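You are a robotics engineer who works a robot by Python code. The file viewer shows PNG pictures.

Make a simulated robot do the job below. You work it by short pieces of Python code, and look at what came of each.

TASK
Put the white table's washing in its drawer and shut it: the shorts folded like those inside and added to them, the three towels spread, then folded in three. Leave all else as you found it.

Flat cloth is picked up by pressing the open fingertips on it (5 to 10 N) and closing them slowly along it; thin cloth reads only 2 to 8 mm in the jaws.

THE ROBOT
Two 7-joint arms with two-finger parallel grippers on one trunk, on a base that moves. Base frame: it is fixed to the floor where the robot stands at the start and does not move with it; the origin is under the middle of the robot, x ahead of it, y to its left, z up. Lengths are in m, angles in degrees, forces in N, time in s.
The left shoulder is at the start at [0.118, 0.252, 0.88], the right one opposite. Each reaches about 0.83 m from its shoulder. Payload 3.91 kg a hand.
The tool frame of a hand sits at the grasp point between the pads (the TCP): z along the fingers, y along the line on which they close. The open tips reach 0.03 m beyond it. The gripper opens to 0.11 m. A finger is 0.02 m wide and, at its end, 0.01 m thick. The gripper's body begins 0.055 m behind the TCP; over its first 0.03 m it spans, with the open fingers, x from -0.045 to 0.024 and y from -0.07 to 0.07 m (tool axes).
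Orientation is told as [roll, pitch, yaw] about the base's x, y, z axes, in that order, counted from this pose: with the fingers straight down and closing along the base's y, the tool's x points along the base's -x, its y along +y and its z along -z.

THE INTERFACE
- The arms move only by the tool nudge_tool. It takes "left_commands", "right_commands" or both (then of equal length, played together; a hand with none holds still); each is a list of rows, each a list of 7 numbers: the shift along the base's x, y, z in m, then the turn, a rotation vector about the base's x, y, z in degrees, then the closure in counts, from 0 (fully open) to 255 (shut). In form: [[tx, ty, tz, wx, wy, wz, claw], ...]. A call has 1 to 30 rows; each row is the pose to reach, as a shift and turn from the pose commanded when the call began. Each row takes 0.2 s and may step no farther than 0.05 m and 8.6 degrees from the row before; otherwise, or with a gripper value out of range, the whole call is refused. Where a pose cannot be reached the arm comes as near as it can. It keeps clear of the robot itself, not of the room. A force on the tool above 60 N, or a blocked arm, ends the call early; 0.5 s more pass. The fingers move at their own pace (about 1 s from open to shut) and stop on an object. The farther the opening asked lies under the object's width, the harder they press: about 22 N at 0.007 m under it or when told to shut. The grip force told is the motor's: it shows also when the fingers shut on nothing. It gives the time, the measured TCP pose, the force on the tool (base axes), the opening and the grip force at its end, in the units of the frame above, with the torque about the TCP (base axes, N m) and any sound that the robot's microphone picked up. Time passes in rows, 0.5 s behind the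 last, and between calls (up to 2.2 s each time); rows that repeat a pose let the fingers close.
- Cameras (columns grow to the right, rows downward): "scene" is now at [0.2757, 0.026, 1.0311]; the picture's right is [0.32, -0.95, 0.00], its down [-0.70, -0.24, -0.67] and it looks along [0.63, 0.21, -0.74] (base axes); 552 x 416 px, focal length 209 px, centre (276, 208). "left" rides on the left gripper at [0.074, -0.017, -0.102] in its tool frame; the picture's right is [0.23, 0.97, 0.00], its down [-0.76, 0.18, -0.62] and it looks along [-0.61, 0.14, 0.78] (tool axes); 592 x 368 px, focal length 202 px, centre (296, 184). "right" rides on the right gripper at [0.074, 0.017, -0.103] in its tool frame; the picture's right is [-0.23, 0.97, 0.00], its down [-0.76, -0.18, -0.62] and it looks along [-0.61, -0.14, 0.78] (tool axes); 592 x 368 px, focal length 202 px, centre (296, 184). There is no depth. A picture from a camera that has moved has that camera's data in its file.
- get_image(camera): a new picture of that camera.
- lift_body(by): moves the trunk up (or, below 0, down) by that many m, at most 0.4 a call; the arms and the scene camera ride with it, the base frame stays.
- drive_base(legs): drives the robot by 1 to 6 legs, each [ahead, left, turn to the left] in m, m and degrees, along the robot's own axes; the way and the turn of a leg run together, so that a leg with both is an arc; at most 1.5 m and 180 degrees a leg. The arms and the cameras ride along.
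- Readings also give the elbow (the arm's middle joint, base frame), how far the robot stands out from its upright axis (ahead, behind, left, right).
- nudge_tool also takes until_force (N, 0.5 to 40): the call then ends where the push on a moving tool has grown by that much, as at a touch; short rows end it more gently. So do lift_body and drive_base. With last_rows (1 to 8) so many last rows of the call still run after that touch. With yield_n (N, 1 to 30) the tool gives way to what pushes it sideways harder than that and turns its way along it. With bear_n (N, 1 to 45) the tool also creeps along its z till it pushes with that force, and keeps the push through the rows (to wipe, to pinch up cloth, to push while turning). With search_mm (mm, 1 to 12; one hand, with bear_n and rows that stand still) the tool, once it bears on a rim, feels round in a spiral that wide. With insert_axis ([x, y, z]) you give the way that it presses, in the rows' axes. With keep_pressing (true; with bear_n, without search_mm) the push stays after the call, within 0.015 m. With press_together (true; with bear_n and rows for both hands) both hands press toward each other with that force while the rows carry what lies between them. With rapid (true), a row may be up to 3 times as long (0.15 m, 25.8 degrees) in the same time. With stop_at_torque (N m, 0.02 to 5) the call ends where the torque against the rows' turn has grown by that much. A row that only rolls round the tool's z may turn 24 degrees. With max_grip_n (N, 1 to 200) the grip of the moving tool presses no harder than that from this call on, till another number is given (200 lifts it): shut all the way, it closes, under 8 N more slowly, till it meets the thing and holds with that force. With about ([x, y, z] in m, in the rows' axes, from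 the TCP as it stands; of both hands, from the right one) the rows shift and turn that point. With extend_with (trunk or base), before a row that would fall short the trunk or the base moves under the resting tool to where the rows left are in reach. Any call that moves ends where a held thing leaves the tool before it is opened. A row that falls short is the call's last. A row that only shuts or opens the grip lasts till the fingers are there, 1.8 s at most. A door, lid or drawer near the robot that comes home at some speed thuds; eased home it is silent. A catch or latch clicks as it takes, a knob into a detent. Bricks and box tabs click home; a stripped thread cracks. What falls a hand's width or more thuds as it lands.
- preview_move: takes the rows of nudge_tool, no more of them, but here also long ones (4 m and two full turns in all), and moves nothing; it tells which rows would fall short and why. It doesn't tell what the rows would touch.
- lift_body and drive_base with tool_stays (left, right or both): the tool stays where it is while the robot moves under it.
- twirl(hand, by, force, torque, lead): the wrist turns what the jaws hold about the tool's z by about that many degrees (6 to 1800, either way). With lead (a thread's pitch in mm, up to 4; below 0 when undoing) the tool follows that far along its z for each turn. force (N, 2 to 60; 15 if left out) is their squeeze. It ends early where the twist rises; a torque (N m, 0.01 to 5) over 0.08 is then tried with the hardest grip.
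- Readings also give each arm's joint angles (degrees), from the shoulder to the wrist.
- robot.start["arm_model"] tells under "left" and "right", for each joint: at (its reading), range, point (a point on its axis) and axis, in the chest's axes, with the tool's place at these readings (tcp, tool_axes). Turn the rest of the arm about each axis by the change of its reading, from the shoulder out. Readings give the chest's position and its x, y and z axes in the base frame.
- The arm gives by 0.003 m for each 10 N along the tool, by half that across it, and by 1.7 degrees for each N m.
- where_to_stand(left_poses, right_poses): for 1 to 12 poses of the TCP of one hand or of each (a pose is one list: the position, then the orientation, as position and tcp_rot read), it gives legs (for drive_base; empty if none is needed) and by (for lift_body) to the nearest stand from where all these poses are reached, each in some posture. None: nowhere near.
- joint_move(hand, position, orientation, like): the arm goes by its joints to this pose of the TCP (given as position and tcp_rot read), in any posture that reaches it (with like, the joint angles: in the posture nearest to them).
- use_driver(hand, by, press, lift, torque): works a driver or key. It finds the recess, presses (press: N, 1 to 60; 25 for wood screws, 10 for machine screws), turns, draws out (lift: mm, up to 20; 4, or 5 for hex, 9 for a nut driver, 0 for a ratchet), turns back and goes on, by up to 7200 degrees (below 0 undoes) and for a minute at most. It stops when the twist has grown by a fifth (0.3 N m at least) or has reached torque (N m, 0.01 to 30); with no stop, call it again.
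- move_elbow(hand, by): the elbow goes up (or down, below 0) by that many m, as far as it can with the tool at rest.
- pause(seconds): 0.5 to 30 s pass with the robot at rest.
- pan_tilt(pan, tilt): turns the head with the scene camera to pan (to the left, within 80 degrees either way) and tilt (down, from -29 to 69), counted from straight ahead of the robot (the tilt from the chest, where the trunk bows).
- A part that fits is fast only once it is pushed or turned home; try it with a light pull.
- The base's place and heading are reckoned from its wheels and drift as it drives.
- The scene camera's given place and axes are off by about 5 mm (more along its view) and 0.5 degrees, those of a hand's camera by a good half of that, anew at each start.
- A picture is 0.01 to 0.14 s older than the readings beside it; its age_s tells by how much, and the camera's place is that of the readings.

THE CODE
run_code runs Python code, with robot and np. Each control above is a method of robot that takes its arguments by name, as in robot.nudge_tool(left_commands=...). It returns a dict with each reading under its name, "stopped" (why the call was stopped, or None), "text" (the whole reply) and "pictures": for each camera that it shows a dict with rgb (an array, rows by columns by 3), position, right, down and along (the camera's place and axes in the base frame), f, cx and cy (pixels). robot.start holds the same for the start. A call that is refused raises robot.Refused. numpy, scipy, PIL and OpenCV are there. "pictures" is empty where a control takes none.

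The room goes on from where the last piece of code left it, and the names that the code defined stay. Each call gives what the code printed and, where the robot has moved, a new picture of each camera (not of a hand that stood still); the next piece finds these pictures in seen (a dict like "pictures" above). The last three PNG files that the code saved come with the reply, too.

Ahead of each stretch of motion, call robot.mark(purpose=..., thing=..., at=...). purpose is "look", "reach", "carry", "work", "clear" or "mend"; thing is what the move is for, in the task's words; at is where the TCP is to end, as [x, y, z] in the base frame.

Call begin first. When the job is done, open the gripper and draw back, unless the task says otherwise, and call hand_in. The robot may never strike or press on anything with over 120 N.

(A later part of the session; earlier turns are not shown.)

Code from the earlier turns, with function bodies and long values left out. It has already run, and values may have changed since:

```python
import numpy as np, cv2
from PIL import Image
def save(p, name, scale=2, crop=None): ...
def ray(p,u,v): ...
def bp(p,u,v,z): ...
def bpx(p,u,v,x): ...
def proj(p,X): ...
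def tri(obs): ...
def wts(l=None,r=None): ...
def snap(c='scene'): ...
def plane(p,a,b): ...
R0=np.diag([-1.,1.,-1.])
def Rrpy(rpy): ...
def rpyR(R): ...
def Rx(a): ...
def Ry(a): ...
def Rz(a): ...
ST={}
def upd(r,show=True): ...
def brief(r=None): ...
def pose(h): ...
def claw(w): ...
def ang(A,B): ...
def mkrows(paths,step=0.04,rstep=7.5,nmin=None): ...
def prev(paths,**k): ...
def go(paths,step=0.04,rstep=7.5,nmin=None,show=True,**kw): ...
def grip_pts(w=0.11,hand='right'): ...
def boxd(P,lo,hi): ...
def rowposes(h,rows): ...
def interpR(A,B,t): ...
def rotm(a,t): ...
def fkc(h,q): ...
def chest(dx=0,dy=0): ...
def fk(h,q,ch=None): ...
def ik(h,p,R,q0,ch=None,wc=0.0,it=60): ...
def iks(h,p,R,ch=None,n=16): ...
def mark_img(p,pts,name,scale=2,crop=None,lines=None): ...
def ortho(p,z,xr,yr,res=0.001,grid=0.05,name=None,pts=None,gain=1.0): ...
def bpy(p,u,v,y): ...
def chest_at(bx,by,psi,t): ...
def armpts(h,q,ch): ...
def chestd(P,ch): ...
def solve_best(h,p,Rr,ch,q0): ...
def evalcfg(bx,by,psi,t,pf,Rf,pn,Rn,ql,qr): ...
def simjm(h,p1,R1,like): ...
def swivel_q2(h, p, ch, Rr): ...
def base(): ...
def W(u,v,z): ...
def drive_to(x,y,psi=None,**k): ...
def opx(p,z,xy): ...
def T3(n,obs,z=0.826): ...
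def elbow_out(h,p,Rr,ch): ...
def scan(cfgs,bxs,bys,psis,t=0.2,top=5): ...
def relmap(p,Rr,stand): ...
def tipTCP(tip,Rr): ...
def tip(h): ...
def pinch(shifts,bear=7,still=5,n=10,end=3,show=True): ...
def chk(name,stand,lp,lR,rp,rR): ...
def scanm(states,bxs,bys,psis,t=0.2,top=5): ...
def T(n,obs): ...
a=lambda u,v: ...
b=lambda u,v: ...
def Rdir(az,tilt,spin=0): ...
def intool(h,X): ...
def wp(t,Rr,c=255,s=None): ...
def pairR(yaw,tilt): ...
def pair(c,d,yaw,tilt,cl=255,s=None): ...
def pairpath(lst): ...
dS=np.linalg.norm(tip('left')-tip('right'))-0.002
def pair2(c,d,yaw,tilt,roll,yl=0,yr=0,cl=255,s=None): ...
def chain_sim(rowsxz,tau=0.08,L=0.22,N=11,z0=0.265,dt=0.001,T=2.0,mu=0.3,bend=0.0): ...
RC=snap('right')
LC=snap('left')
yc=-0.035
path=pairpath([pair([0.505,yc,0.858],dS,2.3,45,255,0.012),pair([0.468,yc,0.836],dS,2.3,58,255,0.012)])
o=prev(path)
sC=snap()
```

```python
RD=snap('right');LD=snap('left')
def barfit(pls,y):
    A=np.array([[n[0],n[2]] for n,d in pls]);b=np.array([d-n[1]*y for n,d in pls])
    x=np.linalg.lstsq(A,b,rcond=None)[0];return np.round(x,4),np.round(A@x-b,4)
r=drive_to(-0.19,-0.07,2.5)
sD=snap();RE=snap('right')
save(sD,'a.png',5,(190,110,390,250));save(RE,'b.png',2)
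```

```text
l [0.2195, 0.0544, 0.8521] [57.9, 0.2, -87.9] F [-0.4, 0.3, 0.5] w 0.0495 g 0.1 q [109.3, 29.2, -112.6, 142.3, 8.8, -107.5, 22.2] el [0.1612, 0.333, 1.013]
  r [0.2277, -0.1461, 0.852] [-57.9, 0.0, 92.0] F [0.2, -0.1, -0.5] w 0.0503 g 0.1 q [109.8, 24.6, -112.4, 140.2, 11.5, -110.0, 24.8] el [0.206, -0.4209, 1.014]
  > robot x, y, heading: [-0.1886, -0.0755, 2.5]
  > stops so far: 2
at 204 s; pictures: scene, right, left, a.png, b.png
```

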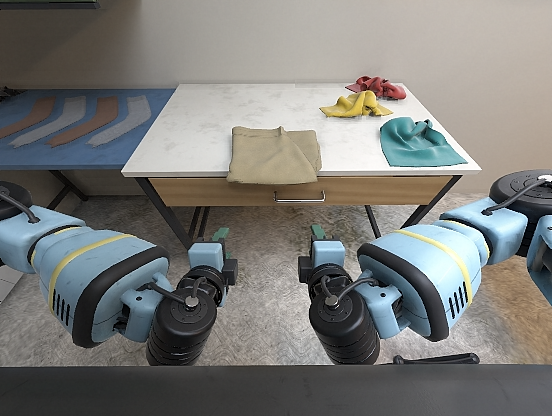

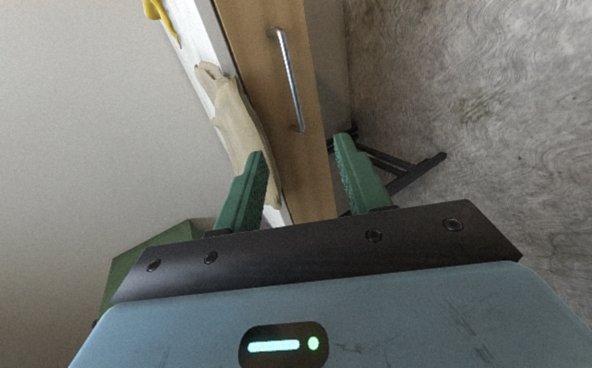

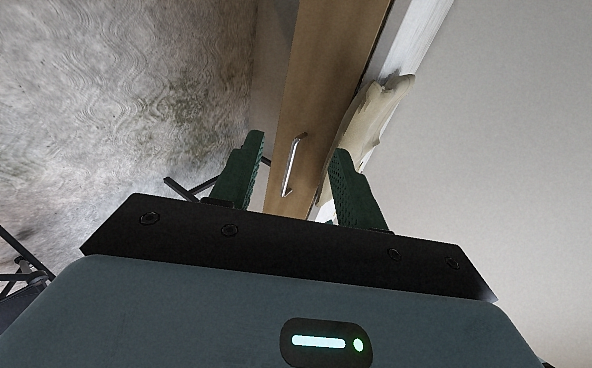

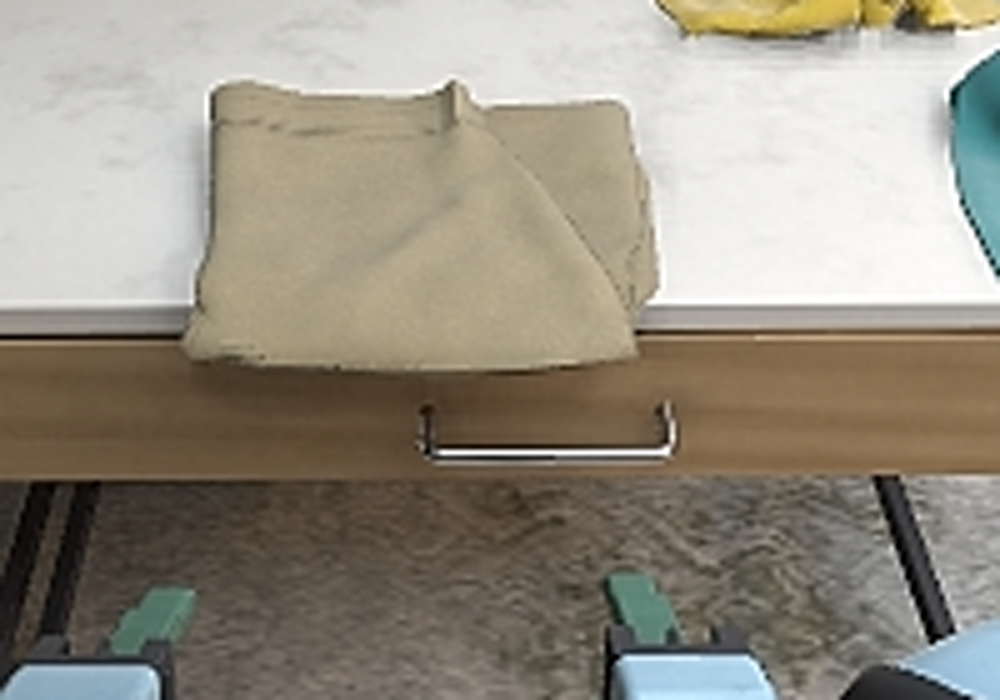

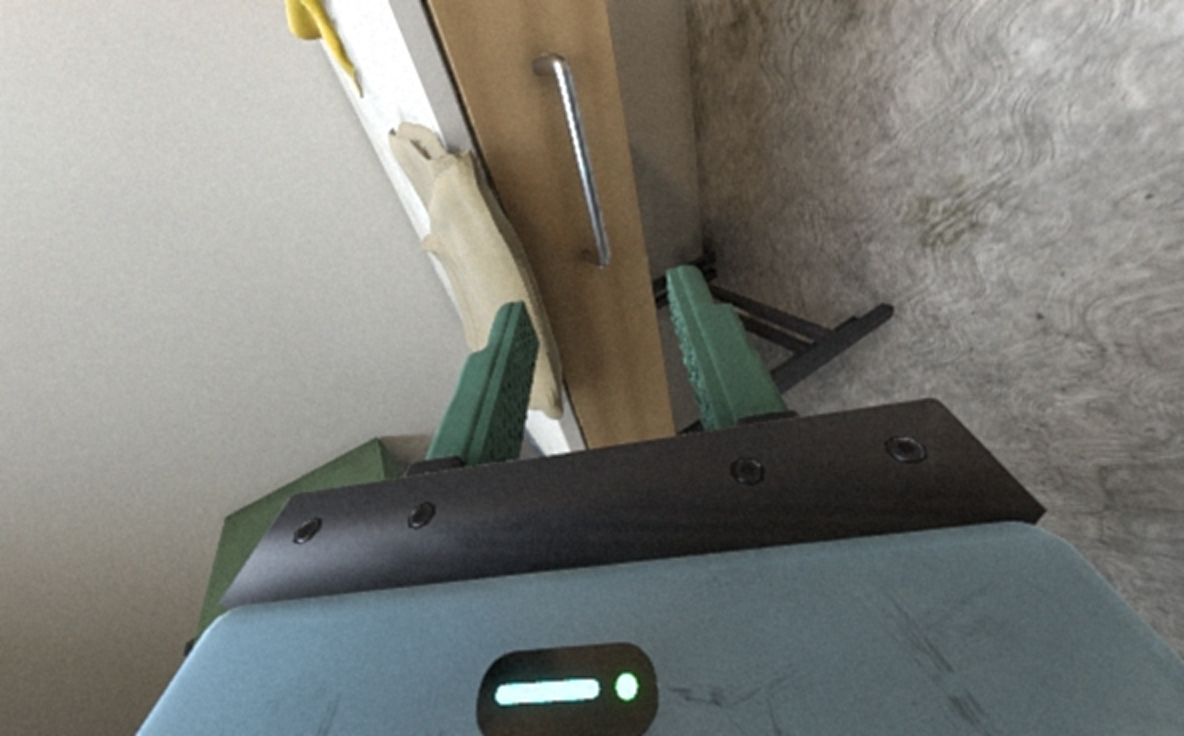

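```python
LE=seen['left']
T('post R',[(sD,190+663/5,110+408/5),(RE,540/2,66/2),(LE,289,191)])
T('post L',[(sD,190+428/5,110+410/5),(RE,588/2,258/2),(LE,304,134)])
pls=[plane(sD,(190+450/5,110+456/5),(190+650/5,110+455/5)),plane(RE,(567/2,90/2),(602/2,240/2)),plane(RD,(853/2,50/2),(825/2,290/2)),plane(LE,(294,145),(285,188))]
print(barfit(pls,-0.13),barfit(pls[1:3],-0.13))
T('fold R',[(sD,190+635/5,110+357/5),(RE,472/2,152/2),(RD,640/2,177/2)])
T('fold L',[(sD,190+190/5,110+356/5),(RE,560/2,417/2),(LE,366,88)])
pf_=[plane(sD,(190+380/5,110+374/5),(190+480/5,110+374/5)),plane(RE,(512/2,225/2),(535/2,280/2))]
print('fold mid',barfit(pf_,-0.04))
print('drawer top',bpx(sD,190+800/5,110+335/5,0.512),'table edge',bp(sD,190+800/5,110+303/5,0.818),bp(sD,190+50/5,110+308/5,0.818))
```

```text
post R [ 0.5074 -0.2046  0.7179] [[1.1, -0.0], [-3.8, 3.6], [-2.8, -1.0]]
post L [ 0.4991 -0.0402  0.7182] [[-0.1, -0.2], [-2.9, 1.0], [-3.4, -0.4]]
(array([0.4509, 0.7286]), array([0.0017, 0.009 , 0.0008, 0.0082])) (array([0.4588, 0.7141]), array([0., 0.]))
fold R [ 0.4797 -0.1689  0.797 ] [[0.4, -1.1], [0.0, 1.3], [5.1, -1.8]]
fold L [0.4436 0.0903 0.819 ] [[1.2, -0.3], [-1.0, 1.6], [-2.0, -2.1]]
fold mid (array([0.4682, 0.7836]), array([-0., -0.]))
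drawer top [ 0.512      -0.27577406  0.78460788] table edge [ 0.50412611 -0.26516644  0.818     ] [0.47958122 0.18548498 0.818     ]
at 204 s; pictures: none, as the robot has not moved
```

```python
YW=2.8
Rh=Rz(YW)@Ry(-80)@Rz(90)@R0
hb=np.array([0.460,-0.128,0.714]);g=hb-0.008*Rh[:,2]
RLg=Rz(YW)@Ry(-65)@Rz(-90)@R0
path={'left':[wp([0.40,0.062,0.822],RLg,claw(0.066),0.035),wp([0.455,0.064,0.815],RLg,None,0.02),wp([0.473,0.065,0.819],RLg,None,0.012)],
      'right':[(g-0.075*Rh[:,2],Rh,claw(0.04),0.035),(g-0.02*Rh[:,2],Rh,None,0.02),(g,Rh,None,0.012)]}
o=prev(path)
if 'every row' in o['text']:
    robot.mark(purpose="reach", thing="shorts and drawer handle", at=[float(x) for x in g])
    r=go(path)
    save(snap('left'),'a.png',3,(140,30,460,230));save(snap('right'),'b.png',3,(140,0,460,230));print(ST['chest position'])
```

```text
rows 11
every row is in reach
  l [0.4454, 0.0635, 0.8313] [65.0, 0.1, -87.2] F [-0.6, 0.2, 0.7] w 0.0667 g 0.0 q [113.1, 26.7, -110.4, 100.7, 7.9, -70.4, 15.6] el [0.1719, 0.3199, 1.032]
  r [0.4513, -0.1287, 0.7151] [-79.9, 0.1, 93.0] F [0.5, 0.0, -0.9] w 0.0402 g 0.0 q [100.4, 13.3, -124.1, 79.1, -16.8, -74.2, 39.0] el [0.199, -0.36, 0.9531]
  > left joints allow a turn about the tool's z of: [220.0, -250.0]
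  > right joints allow a turn about the tool's z of: [200.0, -220.0]
  > robot x, y, heading: [-0.189, -0.0755, 2.5]
  > stops so far: 2
[-0.1341, -0.0702, 1.0944]
at 207 s; pictures: scene, right, left, a.png, b.png
```

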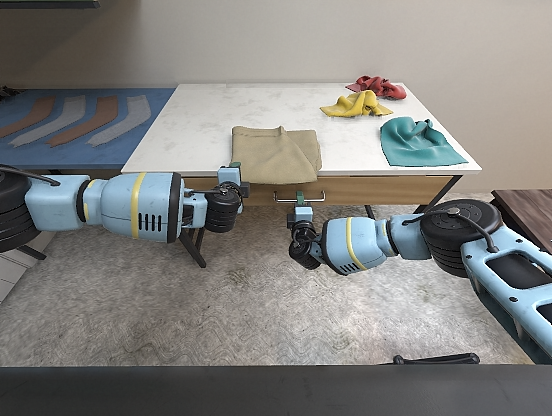

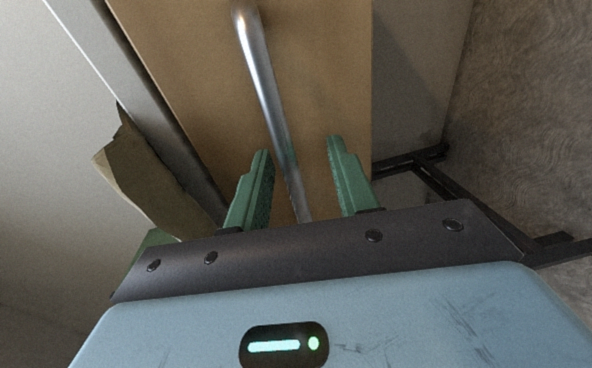

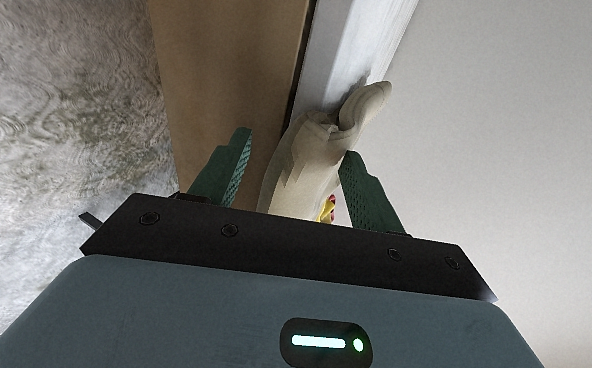

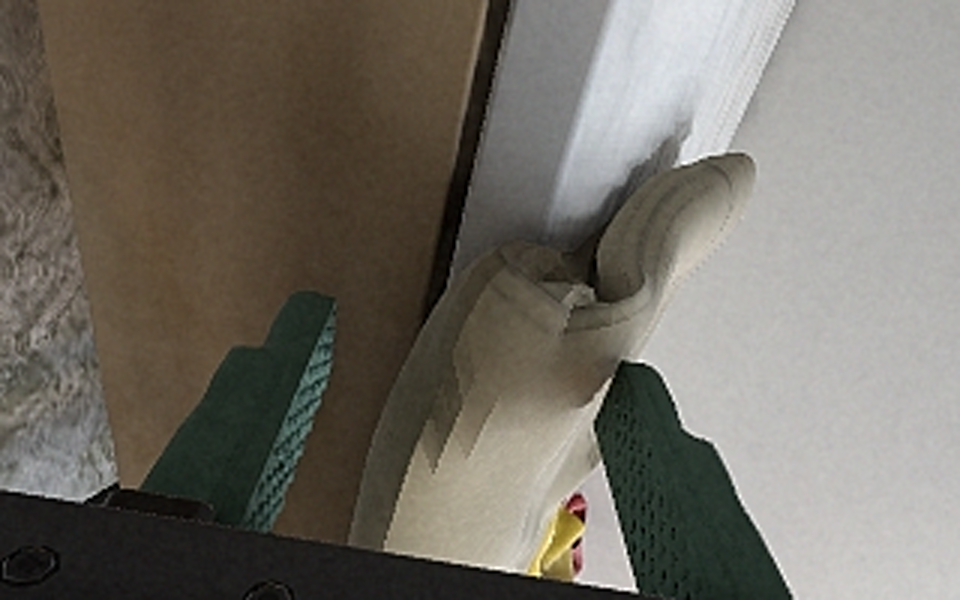

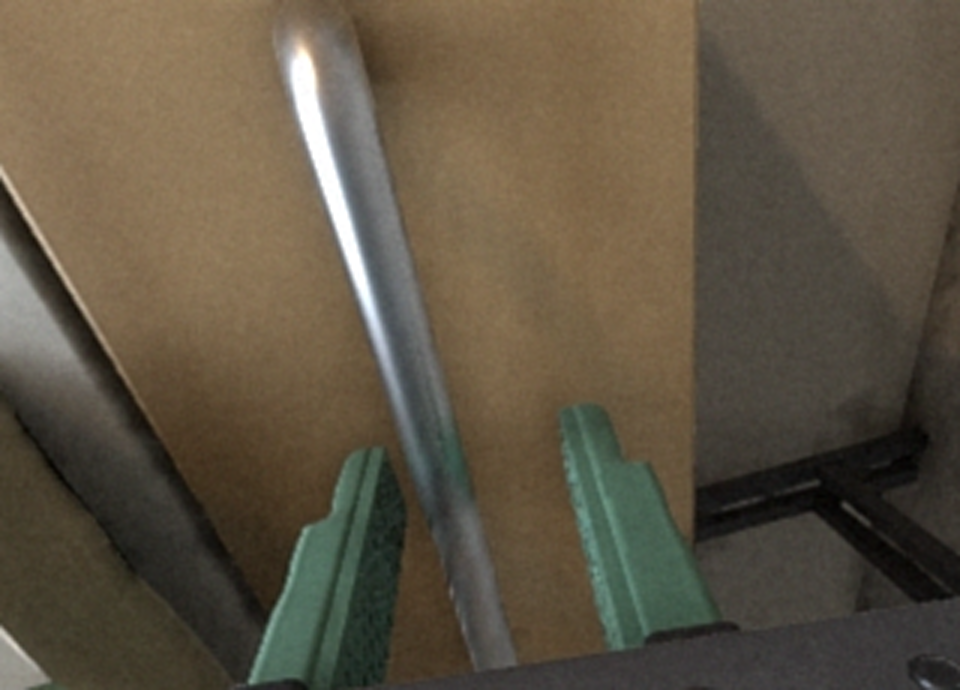

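```python
RF=snap('right')
n,d=plane(RF,(140+328/3,100/3),(140+485/3,640/3))
for x in(0.455,0.46,0.465): print(x,(d-n[0]*x-n[1]*-0.128)/n[2])
print(barfit([(n,d),plane(RD,(853/2,50/2),(825/2,290/2))],-0.128))
zb=(d-n[0]*0.463-n[1]*-0.128)/n[2]
g=np.array([0.463,-0.128,zb])-0.008*Rh[:,2]
path={'left':[wp([0.475,0.065,0.824],RLg,claw(0.04)),wp([0.476,0.065,0.827],RLg,claw(0.02)),wp([0.476,0.065,0.828],RLg,255)],'right':[(g,Rh,claw(0.035)),(g,Rh,claw(0.02)),(g,Rh,255)]}
r=go(path)
save(snap('left'),'a.png',3,(140,30,460,230));save(snap('right'),'b.png',3,(140,0,460,230))
```

```text
0.455 0.7179692200258836
0.46 0.7180115580148877
0.465 0.718053896003892
(array([0.4563, 0.718 ]), array([0., 0.]))
  l [0.4487, 0.0643, 0.8415] [65.2, -0.1, -87.2] F [0.2, 0.3, 2.0] w 0.0082 g 21.6 q [113.9, 27.1, -109.7, 100.9, 8.8, -70.1, 14.7] el [0.1719, 0.322, 1.037]
  r [0.456, -0.128, 0.7205] [-80.0, 0.0, 92.5] F [1.6, 0.6, 1.9] w 0.0121 g 22.4 q [100.8, 13.2, -123.5, 78.8, -16.2, -74.0, 38.5] el [0.201, -0.359, 0.9561]
  > left joints allow a turn about the tool's z of: [220.0, -250.0]
  > right joints allow a turn about the tool's z of: [200.0, -230.0]
  > robot x, y, heading: [-0.189, -0.0755, 2.5]
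  > stops so far: 2
at 208 s; pictures: scene, right, left, a.png, b.png
```

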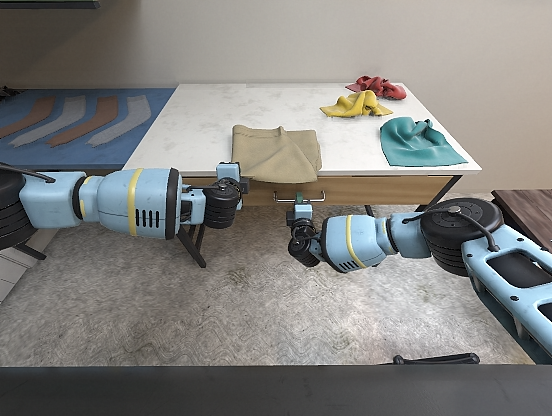

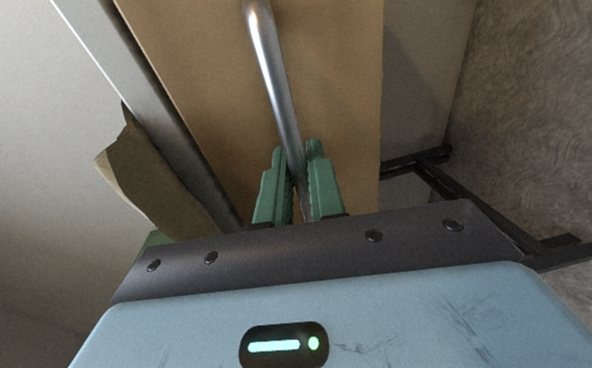

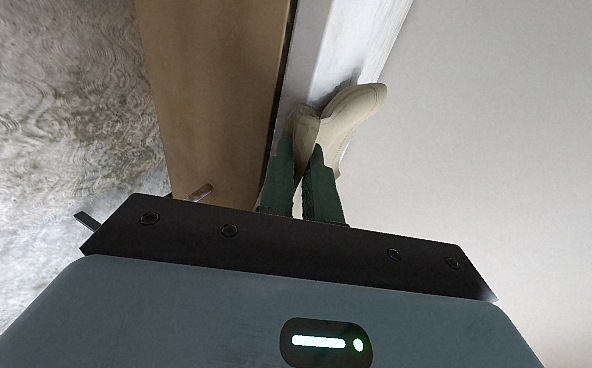

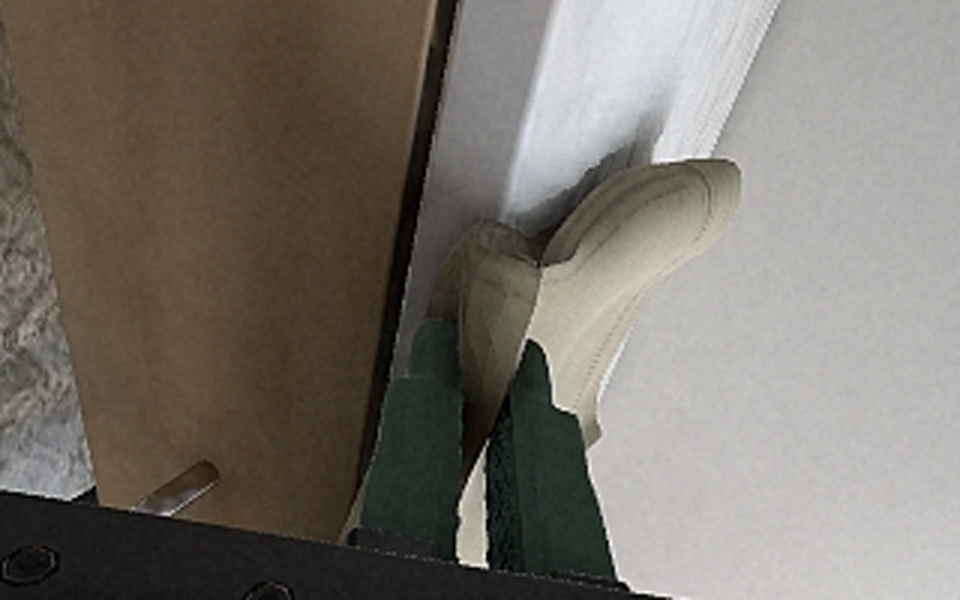

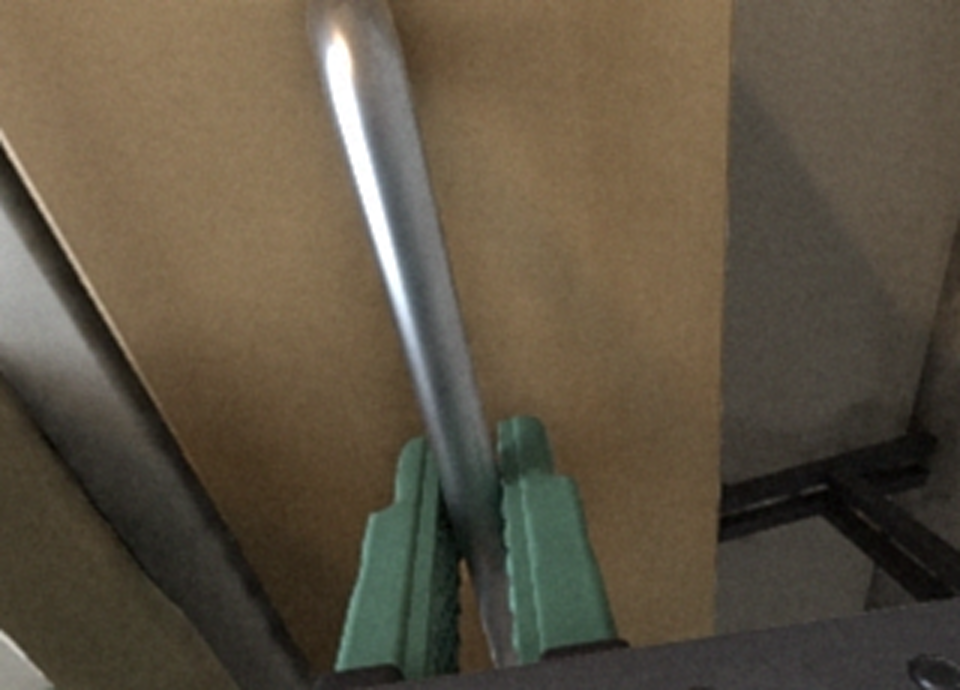

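```python
YW=3.0;ex=Rz(YW)@np.array([1.,0,0]);ey=Rz(YW)@np.array([0,1.,0])
pL,RL=pose('left');pR,RR=pose('right');h0=pR.copy()
RL2=Rz(YW)@Ry(-58)@Rz(-90)@R0
path={'left':[wp([0.476,0.065,0.84],RL2,255,0.006),wp([0.476,0.065,0.84],RL2,255)],'right':[(pR-0.012*ex,RR,255,0.006),(pR-0.21*ex,RR,255,0.02)]}
o=prev(path)
if 'every row' in o['text']:
    robot.mark(purpose="work", thing="drawer", at=[float(x) for x in pR-0.33*ex])
    r=go(path)
    if not r['stopped']:
        r=upd(robot.drive_base(legs=[[-0.12,-0.001,0]],tool_stays='left'))
    print('opened',(h0-pose('right')[0])@ex)
    sE=snap();save(sE,'a.png',2)
```

```text
rows 13
every row is in reach
  l [0.4507, 0.0637, 0.8551] [57.8, -0.1, -87.2] F [0.0, -0.3, 0.4] w 0.0078 g 21.2 q [117.1, 27.4, -107.5, 100.6, 21.1, -68.1, 8.5] el [0.1731, 0.3231, 1.056]
  r [0.251, -0.1371, 0.722] [-80.2, 0.1, 92.7] F [11.5, 5.8, 2.2] w 0.0121 g 21.8 q [80.8, 24.3, -115.3, 111.4, -38.2, -100.8, 20.7] el [0.1321, -0.4231, 0.873]
  > left joints allow a turn about the tool's z of: [210.0, -250.0]
  > right joints allow a turn about the tool's z of: [190.0, -220.0]
  > robot x, y, heading: [-0.1891, -0.0755, 2.5]
  > stops so far: 2
  l [0.4515, 0.0643, 0.8547] [57.6, 0.0, -87.1] F [-0.3, -0.1, 0.5] w 0.0078 g 21.0 q [116.4, 16.2, -106.6, 67.3, 30.6, -48.3, -4.2] el [0.0748, 0.2561, 1.0509]
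  r [0.1312, -0.1434, 0.722] [-80.2, 0.1, 92.9] F [11.1, 7.0, 2.1] w 0.0121 g 22.3 q [80.9, 24.3, -115.3, 111.6, -38.3, -100.8, 20.7] el [0.0132, -0.43, 0.873]
  > robot x, y, heading: [-0.3078, -0.0816, 2.6]
  > stops so far: 2
opened 0.3251608466144269
at 214 s; pictures: scene, right, left, a.png
```

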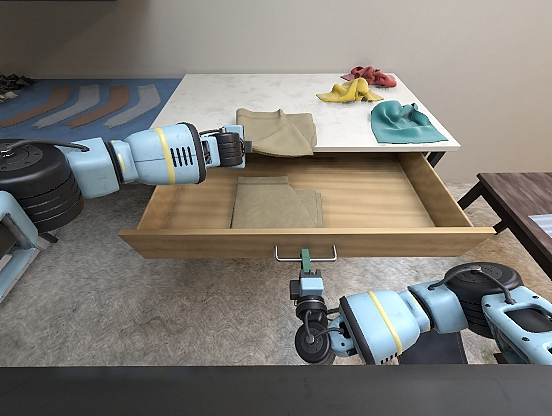

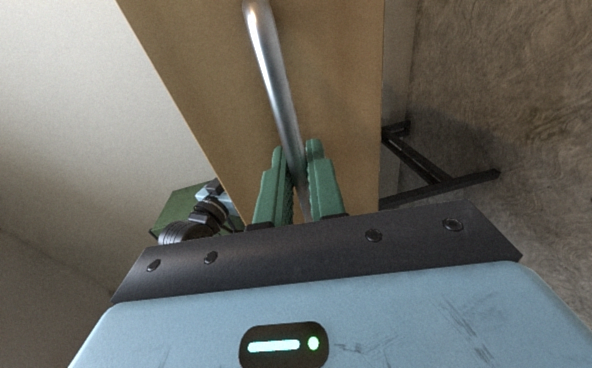

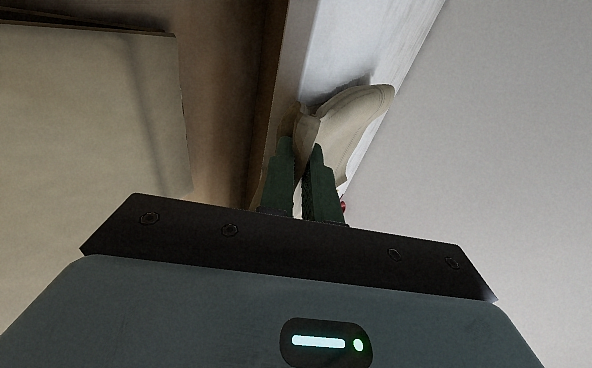

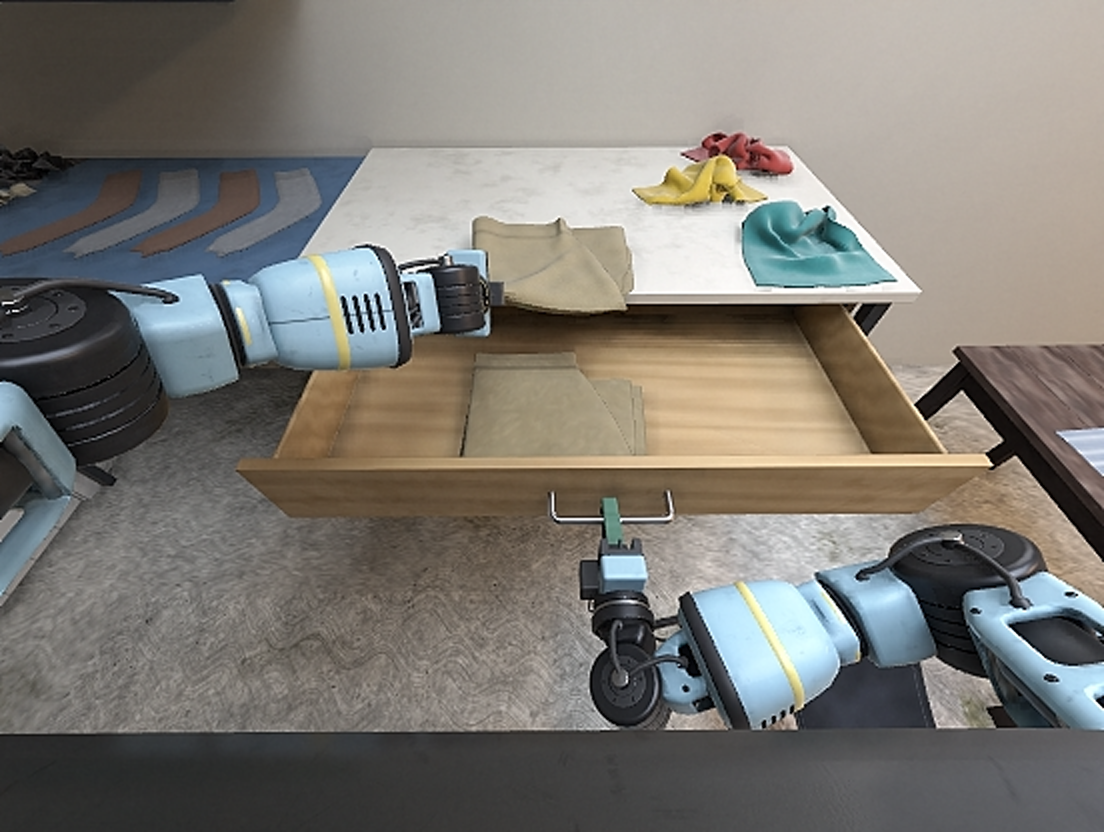

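```python
LF=seen['left']
T('sample waist L',[(sE,475/2,353/2),(LF,175,35)]);T('sample waist R',[(sE,575/2,352/2),(LF,193,191)])
print('hem',bp(sE,641/2,386/2,0.657),bp(sE,630/2,379/2,0.667),'left edge near',bp(sE,464/2,455/2,0.68))
print('front top inner',bp(sE,552/2,458/2,0.785),'outer',bp(sE,552/2,468/2,0.785),'table edge',bp(sE,700/2,294/2,0.818))
print('floor corners',bp(sE,797/2,332/2,0.65),bp(sE,872/2,453/2,0.65),bp(sE,328/2,457/2,0.65))
try:
    import numba;print('numba',numba.__version__)
except Exception as e: print(e)
def chain2(rowsxz,start,L=0.21,N=14,mu=0.4,Lg=0.015,tau=0.08,ex_=0.49,zt=0.823,zf=0.688,T=None,dt=0.001,muf=0.6,init=None):
    T=T or len(rowsxz)*0.2+0.8
    t=np.arange(0,T,dt);tr=np.arange(len(rowsxz)+1)*0.2;P=np.vstack([start,rowsxz])
    H=np.stack([np.interp(t,tr,P[:,0]),np.interp(t,tr,P[:,1])],1)
    for _ in range(2):
        o=H.copy()
        for i in range(1,len(t)): o[i]=o[i-1]+(H[i]-o[i-1])*dt/tau
        H=o
    l=L/N;X=np.stack([start[0]+l*np.arange(N+1),np.full(N+1,zt)],1);X[0]=start
    if init is not None: X=init.copy()
    V=np.zeros_like(X);kb=9.81*Lg**3/l**4;tra=[]
    for i in range(len(t)):
        c=X[:-2]-2*X[1:-1]+X[2:];A=np.zeros_like(X);A[:-2]-=kb*c;A[1:-1]+=2*kb*c;A[2:]-=kb*c
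        A[:,1]-=9.81;V+=A*dt;V*=1-2.0*dt;Xn=X+V*dt
        for it in range(8):
            Xn[0]=H[i]
            for s in(0,1):
                a=np.arange(s,N,2);d=Xn[a+1]-Xn[a];n=np.linalg.norm(d,axis=1,keepdims=True);cc=(n-l)*d/n
                w=np.where(a==0,0,0.5)[:,None];Xn[a]+=w*cc;Xn[a+1]-=(1-w)*cc
        r_=0.012;q=np.stack([np.maximum(Xn[:,0],ex_+r_),np.clip(Xn[:,1],zt-0.02,zt-r_)],1);d=Xn-q;n=np.linalg.norm(d,axis=1)
        for j in np.nonzero(n<r_)[0]:
            if j==0: continue
            nn=d[j]/max(n[j],1e-9);pen=r_-n[j];Xn[j]+=pen*nn;tt=np.array([-nn[1],nn[0]]);dx=(Xn[j]-X[j])@tt;Xn[j]-=tt*np.sign(dx)*min(abs(dx),mu*pen)
        m=Xn[:,1]<zf
        if m.any():
            pen=zf-Xn[m,1];Xn[m,1]=zf;dx=Xn[m,0]-X[m,0];Xn[m,0]-=np.sign(dx)*np.minimum(np.abs(dx),muf*pen)
        V=(Xn-X)/dt;X=Xn
        if i%80==0: tra.append(X.copy())
    return X,tra
def drawch(res,name):
    ims=[]
    for lab,(X,tra) in res:
        im=np.full((230,520,3),255,np.uint8);f=lambda P:np.stack([(P[:,0]-0.18)*1000,(0.89-P[:,1])*1000],1).astype(np.int32)
        cv2.rectangle(im,(310,70),(519,92),(150,150,150),-1)
        for Y in tra: cv2.polylines(im,[f(Y)],False,(120,160,255),1)
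        cv2.polylines(im,[f(X)],False,(255,0,0),2);cv2.putText(im,lab+' end %.3f'%X[-1,0],(4,14),0,0.45,(0,0,0),1);ims.append(im)
    while len(ims)%3: ims.append(ims[0]*0+255)
    Image.fromarray(np.vstack([np.hstack(ims[i:i+3]) for i in range(0,len(ims),3)])).save(name)
st=(0.476,0.84)
paths={'slow':[(0.476-0.025*k,0.84-0.0125*max(0,k-1)) for k in range(1,10)],
       'mid':[(0.43,0.835),(0.385,0.82),(0.343,0.795),(0.302,0.768),(0.265,0.738)],
       'fast':[(0.43,0.835),(0.34,0.80),(0.262,0.738)]}
res=[]
for nm,pth in paths.items():
    for mu,Lg in((0.3,0.01),(0.3,0.02),(0.7,0.012)): res.append((f'{nm} mu{mu} Lg{Lg}',chain2(pth,st,mu=mu,Lg=Lg)))
drawch(res,'a.png')
```

```text
sample waist L [0.491  0.1067 0.6777] [[0.3, -0.3], [-1.8, -1.7]]
sample waist R [ 0.5    -0.0874  0.6802] [[0.1, -0.3], [-0.9, -0.2]]
hem [ 0.43617761 -0.21339618  0.657     ] [ 0.44386151 -0.19176528  0.667     ] left edge near [0.2535443  0.08704597 0.68      ]
front top inner [ 0.18853372 -0.05649224  0.785     ] outer [ 0.17362305 -0.05717707  0.785     ] table edge [ 0.50165995 -0.29021288  0.818     ]
floor corners [ 0.61386774 -0.56172545  0.65      ] [ 0.30810541 -0.59173636  0.65      ] [0.25786596 0.32218669 0.65      ]
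No module named 'numba'
at 214 s; pictures: a.png
```

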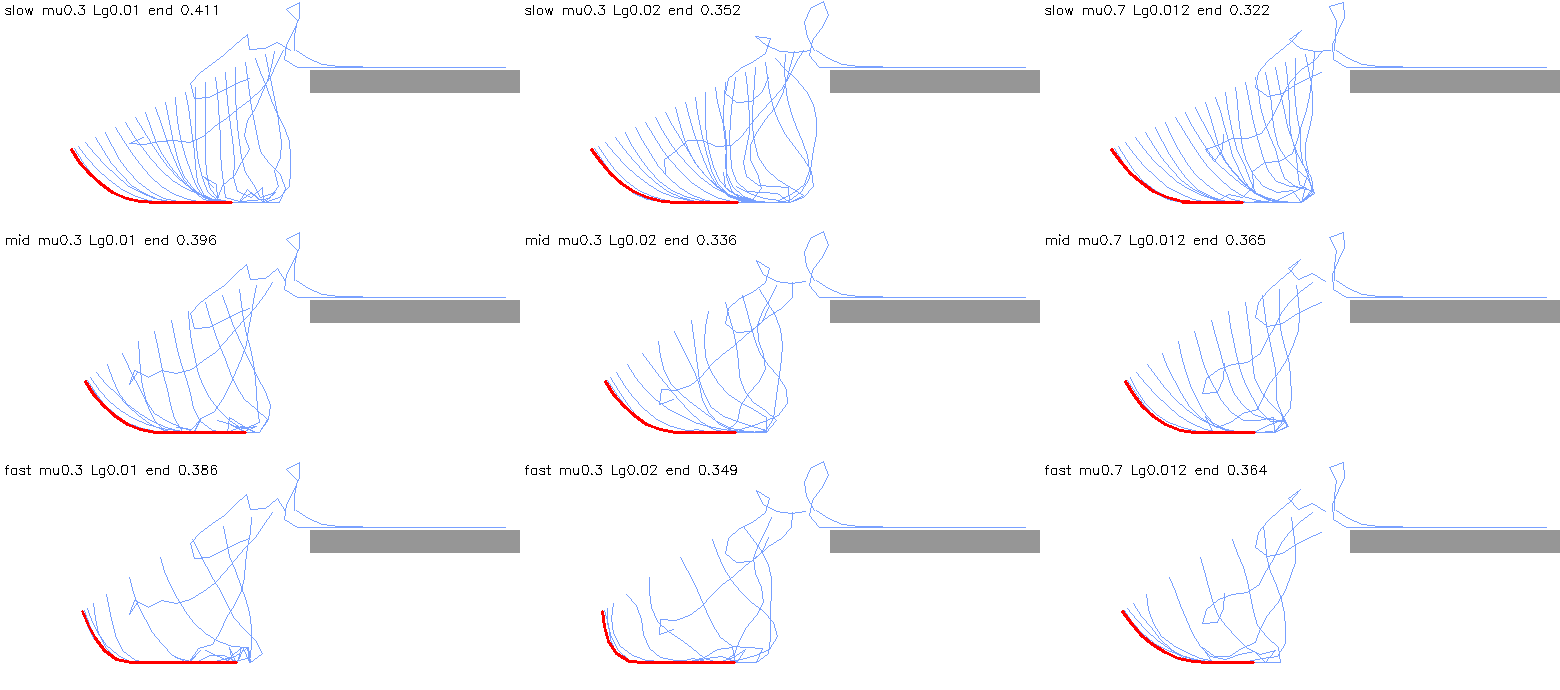

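```python
def init_chain(st,L=0.21,N=14,zt=0.823):
    l=L/N;X=[np.array(st)]
    for k in range(N):
        dz=max(zt-X[-1][1],-0.5*l);X.append(X[-1]+[np.sqrt(l*l-dz*dz),dz])
    return np.array(X)
I0=init_chain(st)
paths={'slow':[(0.476-0.025*k,0.84-0.0125*max(0,k-1)) for k in range(1,10)],
       'mid':[(0.43,0.835),(0.385,0.82),(0.343,0.795),(0.302,0.768),(0.265,0.738)],
       'fast':[(0.43,0.835),(0.34,0.80),(0.262,0.738)],
       'fast2':[(0.37,0.82),(0.262,0.738)]}
res=[]
for nm,pth in paths.items():
    for mu,Lg in((0.3,0.01),(0.3,0.02),(0.7,0.012)): res.append((f'{nm} mu{mu} Lg{Lg}',chain2(pth,st,mu=mu,Lg=Lg,init=I0)))
drawch(res,'a.png')
```

```text
at 214 s; pictures: a.png
```

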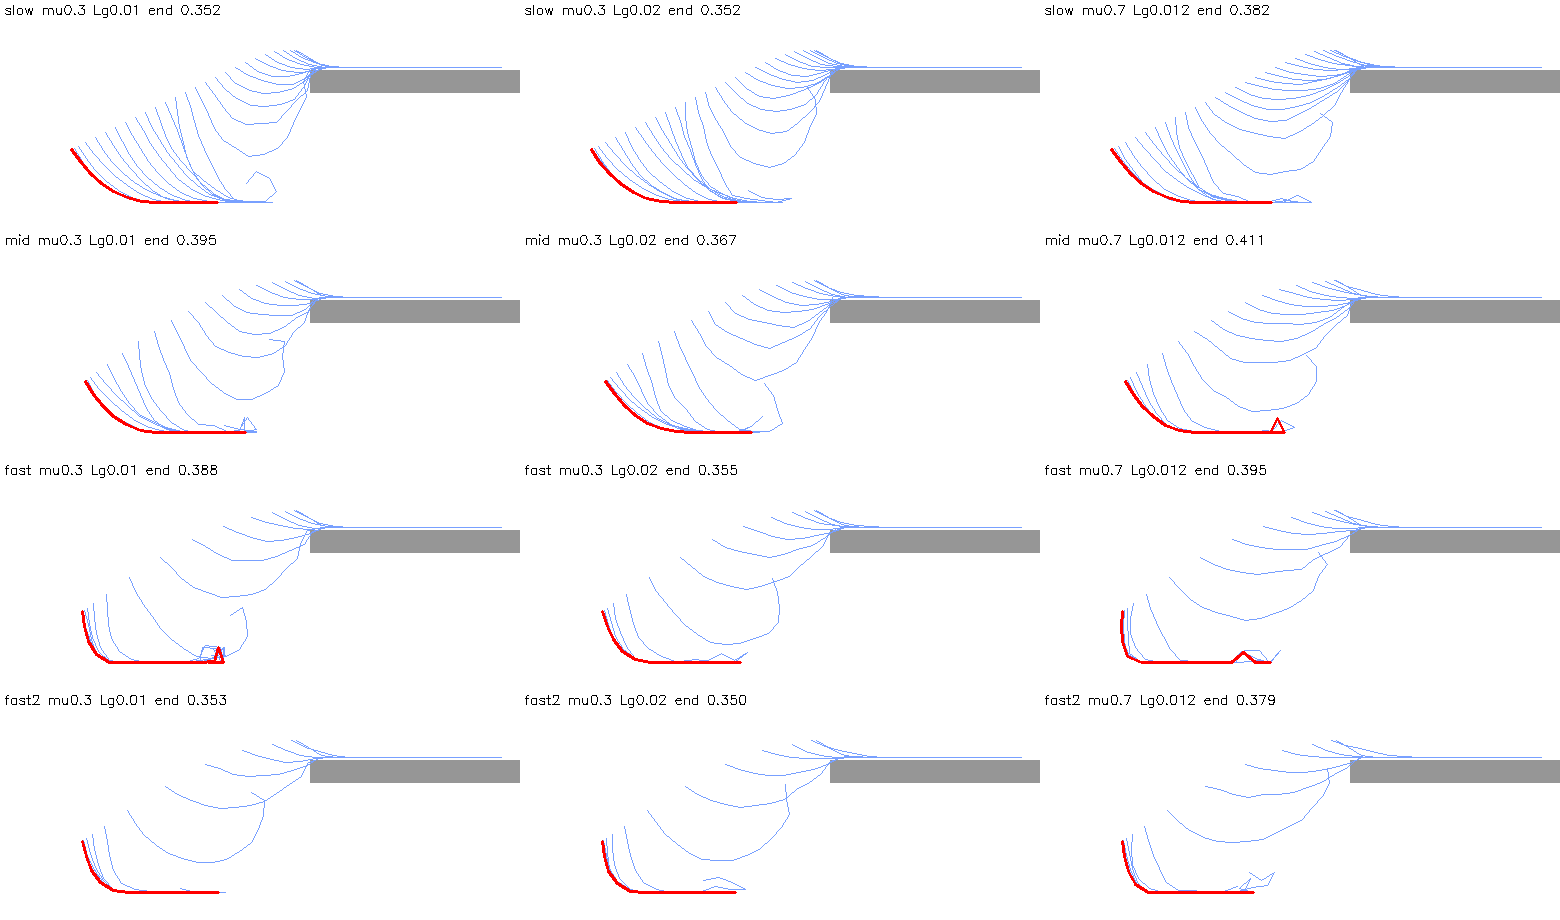

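```python
pR,RR=pose('right')
RRg=Rz(YW)@Ry(-70)@Rz(90)@R0
path={'right':[(pR,RR,claw(0.04)),(pR-0.04*ex,RR,None,0.02),(pR-0.035*ex+[0,-0.02,0.10],interpR(RR,RRg,0.7),None,0.035),([0.17,-0.16,0.885],RRg,claw(0.066),0.04),wp([0.30,-0.148,0.85],RRg,None,0.04)]}
o=prev(path)
if 'every row' in o['text']:
    robot.mark(purpose="reach", thing="shorts", at=[0.457,-0.135,0.83])
    r=go(path,show=False)
    r=upd(robot.drive_base(legs=[[0.10,0.012,0]],tool_stays='left'))
    RG=snap('right');sF=snap();save(RG,'a.png',3,(140,0,460,230));save(sF,'b.png',5,(190,90,390,250))
```

```text
rows 12
every row is in reach
  l [0.4503, 0.0642, 0.8554] [57.8, -0.1, -87.0] F [-0.2, -0.1, 0.3] w 0.0078 g 21.8 q [117.0, 24.6, -106.7, 95.3, 22.5, -65.9, 6.7] el [0.159, 0.3191, 1.0539]
  r [0.3707, -0.1329, 0.8604] [-70.1, 0.0, 92.9] F [0.6, -0.2, -0.5] w 0.0659 g 0.1 q [85.0, 30.5, -78.8, 115.4, -10.2, -82.6, -8.5] el [0.1289, -0.443, 0.9111]
  > robot x, y, heading: [-0.2136, -0.0646, 2.7]
  > stops so far: 2
at 221 s; pictures: scene, right, a.png, b.png
```

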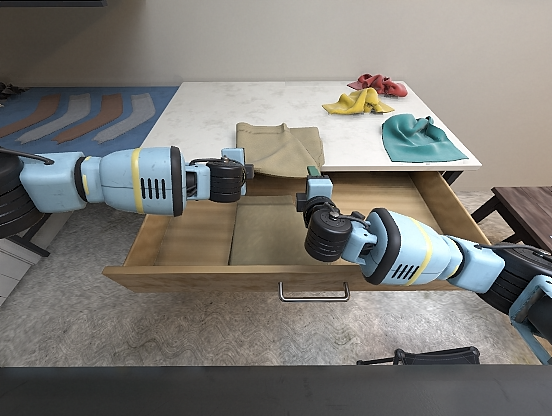

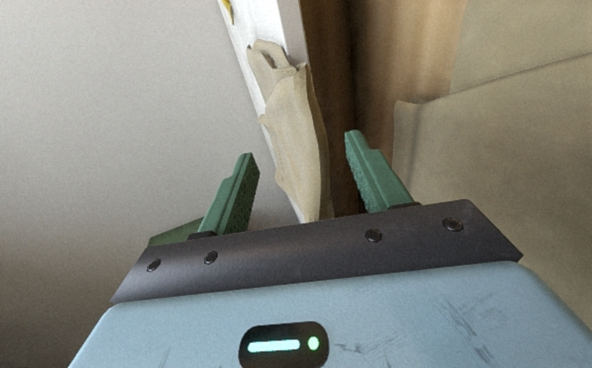

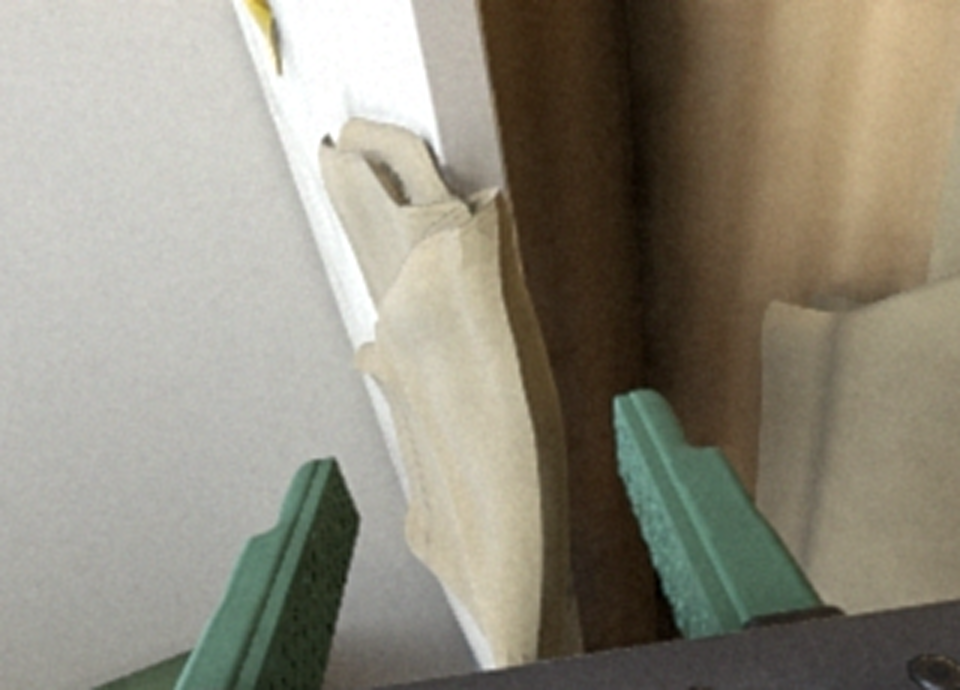

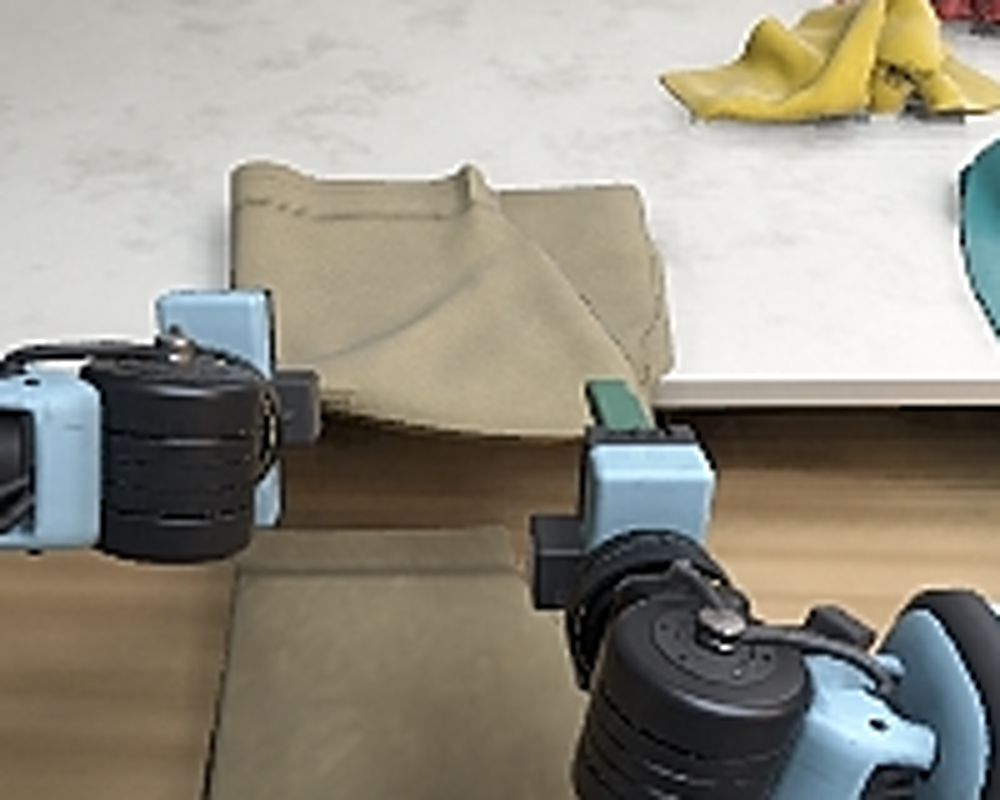

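```python
X=T('fold R',[(sE,626/2,308/2),(RG,306,63.5)])
print(barfit([plane(RG,(140+528/3,285/3),(140+560/3,390/3)),plane(sE,(570/2,316/2),(610/2,313/2))],-0.13))
print('edge',bp(RG,140+425/3,80/3,0.818),bp(sF,190+750/5,90+381/5,0.818))
yR=-0.138
path={'right':[wp([0.43,yR-0.003,0.805],RRg,claw(0.07),0.025),wp([0.48,yR,0.802],RRg,None,0.015),wp([0.484,yR,0.815],RRg,claw(0.045),0.01),wp([0.485,yR,0.826],RRg,claw(0.02),0.01),wp([0.485,yR,0.828],RRg,255)]}
o=prev(path)
if 'every row' in o['text']:
    r=go(path)
    save(snap('right'),'a.png',3,(140,0,460,230));save(snap(),'b.png',5,(190,90,390,250))
```

```text
fold R [ 0.484  -0.1684  0.7987] [[0.0, -0.0], [0.1, 0.0]]
(array([0.4696, 0.797 ]), array([-0.,  0.]))
edge [ 0.47508773 -0.20172542  0.818     ] [ 0.50135616 -0.22576572  0.818     ]
rows 12
every row is in reach
  l [0.4505, 0.0647, 0.8553] [57.8, -0.1, -87.0] F [-0.4, 0.0, 0.5] w 0.0078 g 20.6 q [117.0, 24.5, -106.8, 95.1, 22.5, -65.8, 6.7] el [0.159, 0.3191, 1.0539]
  r [0.4564, -0.1391, 0.8383] [-70.2, -0.1, 93.2] F [0.5, 0.4, -0.8] w 0.007 g 14.9 q [87.7, 27.4, -77.5, 96.7, -8.0, -67.0, -8.1] el [0.1429, -0.426, 0.9198]
  > right joints allow a turn about the tool's z of: [200.0, -220.0]
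  > robot x, y, heading: [-0.2137, -0.0646, 2.7]
  > stops so far: 2
at 223 s; pictures: scene, right, a.png, b.png
```

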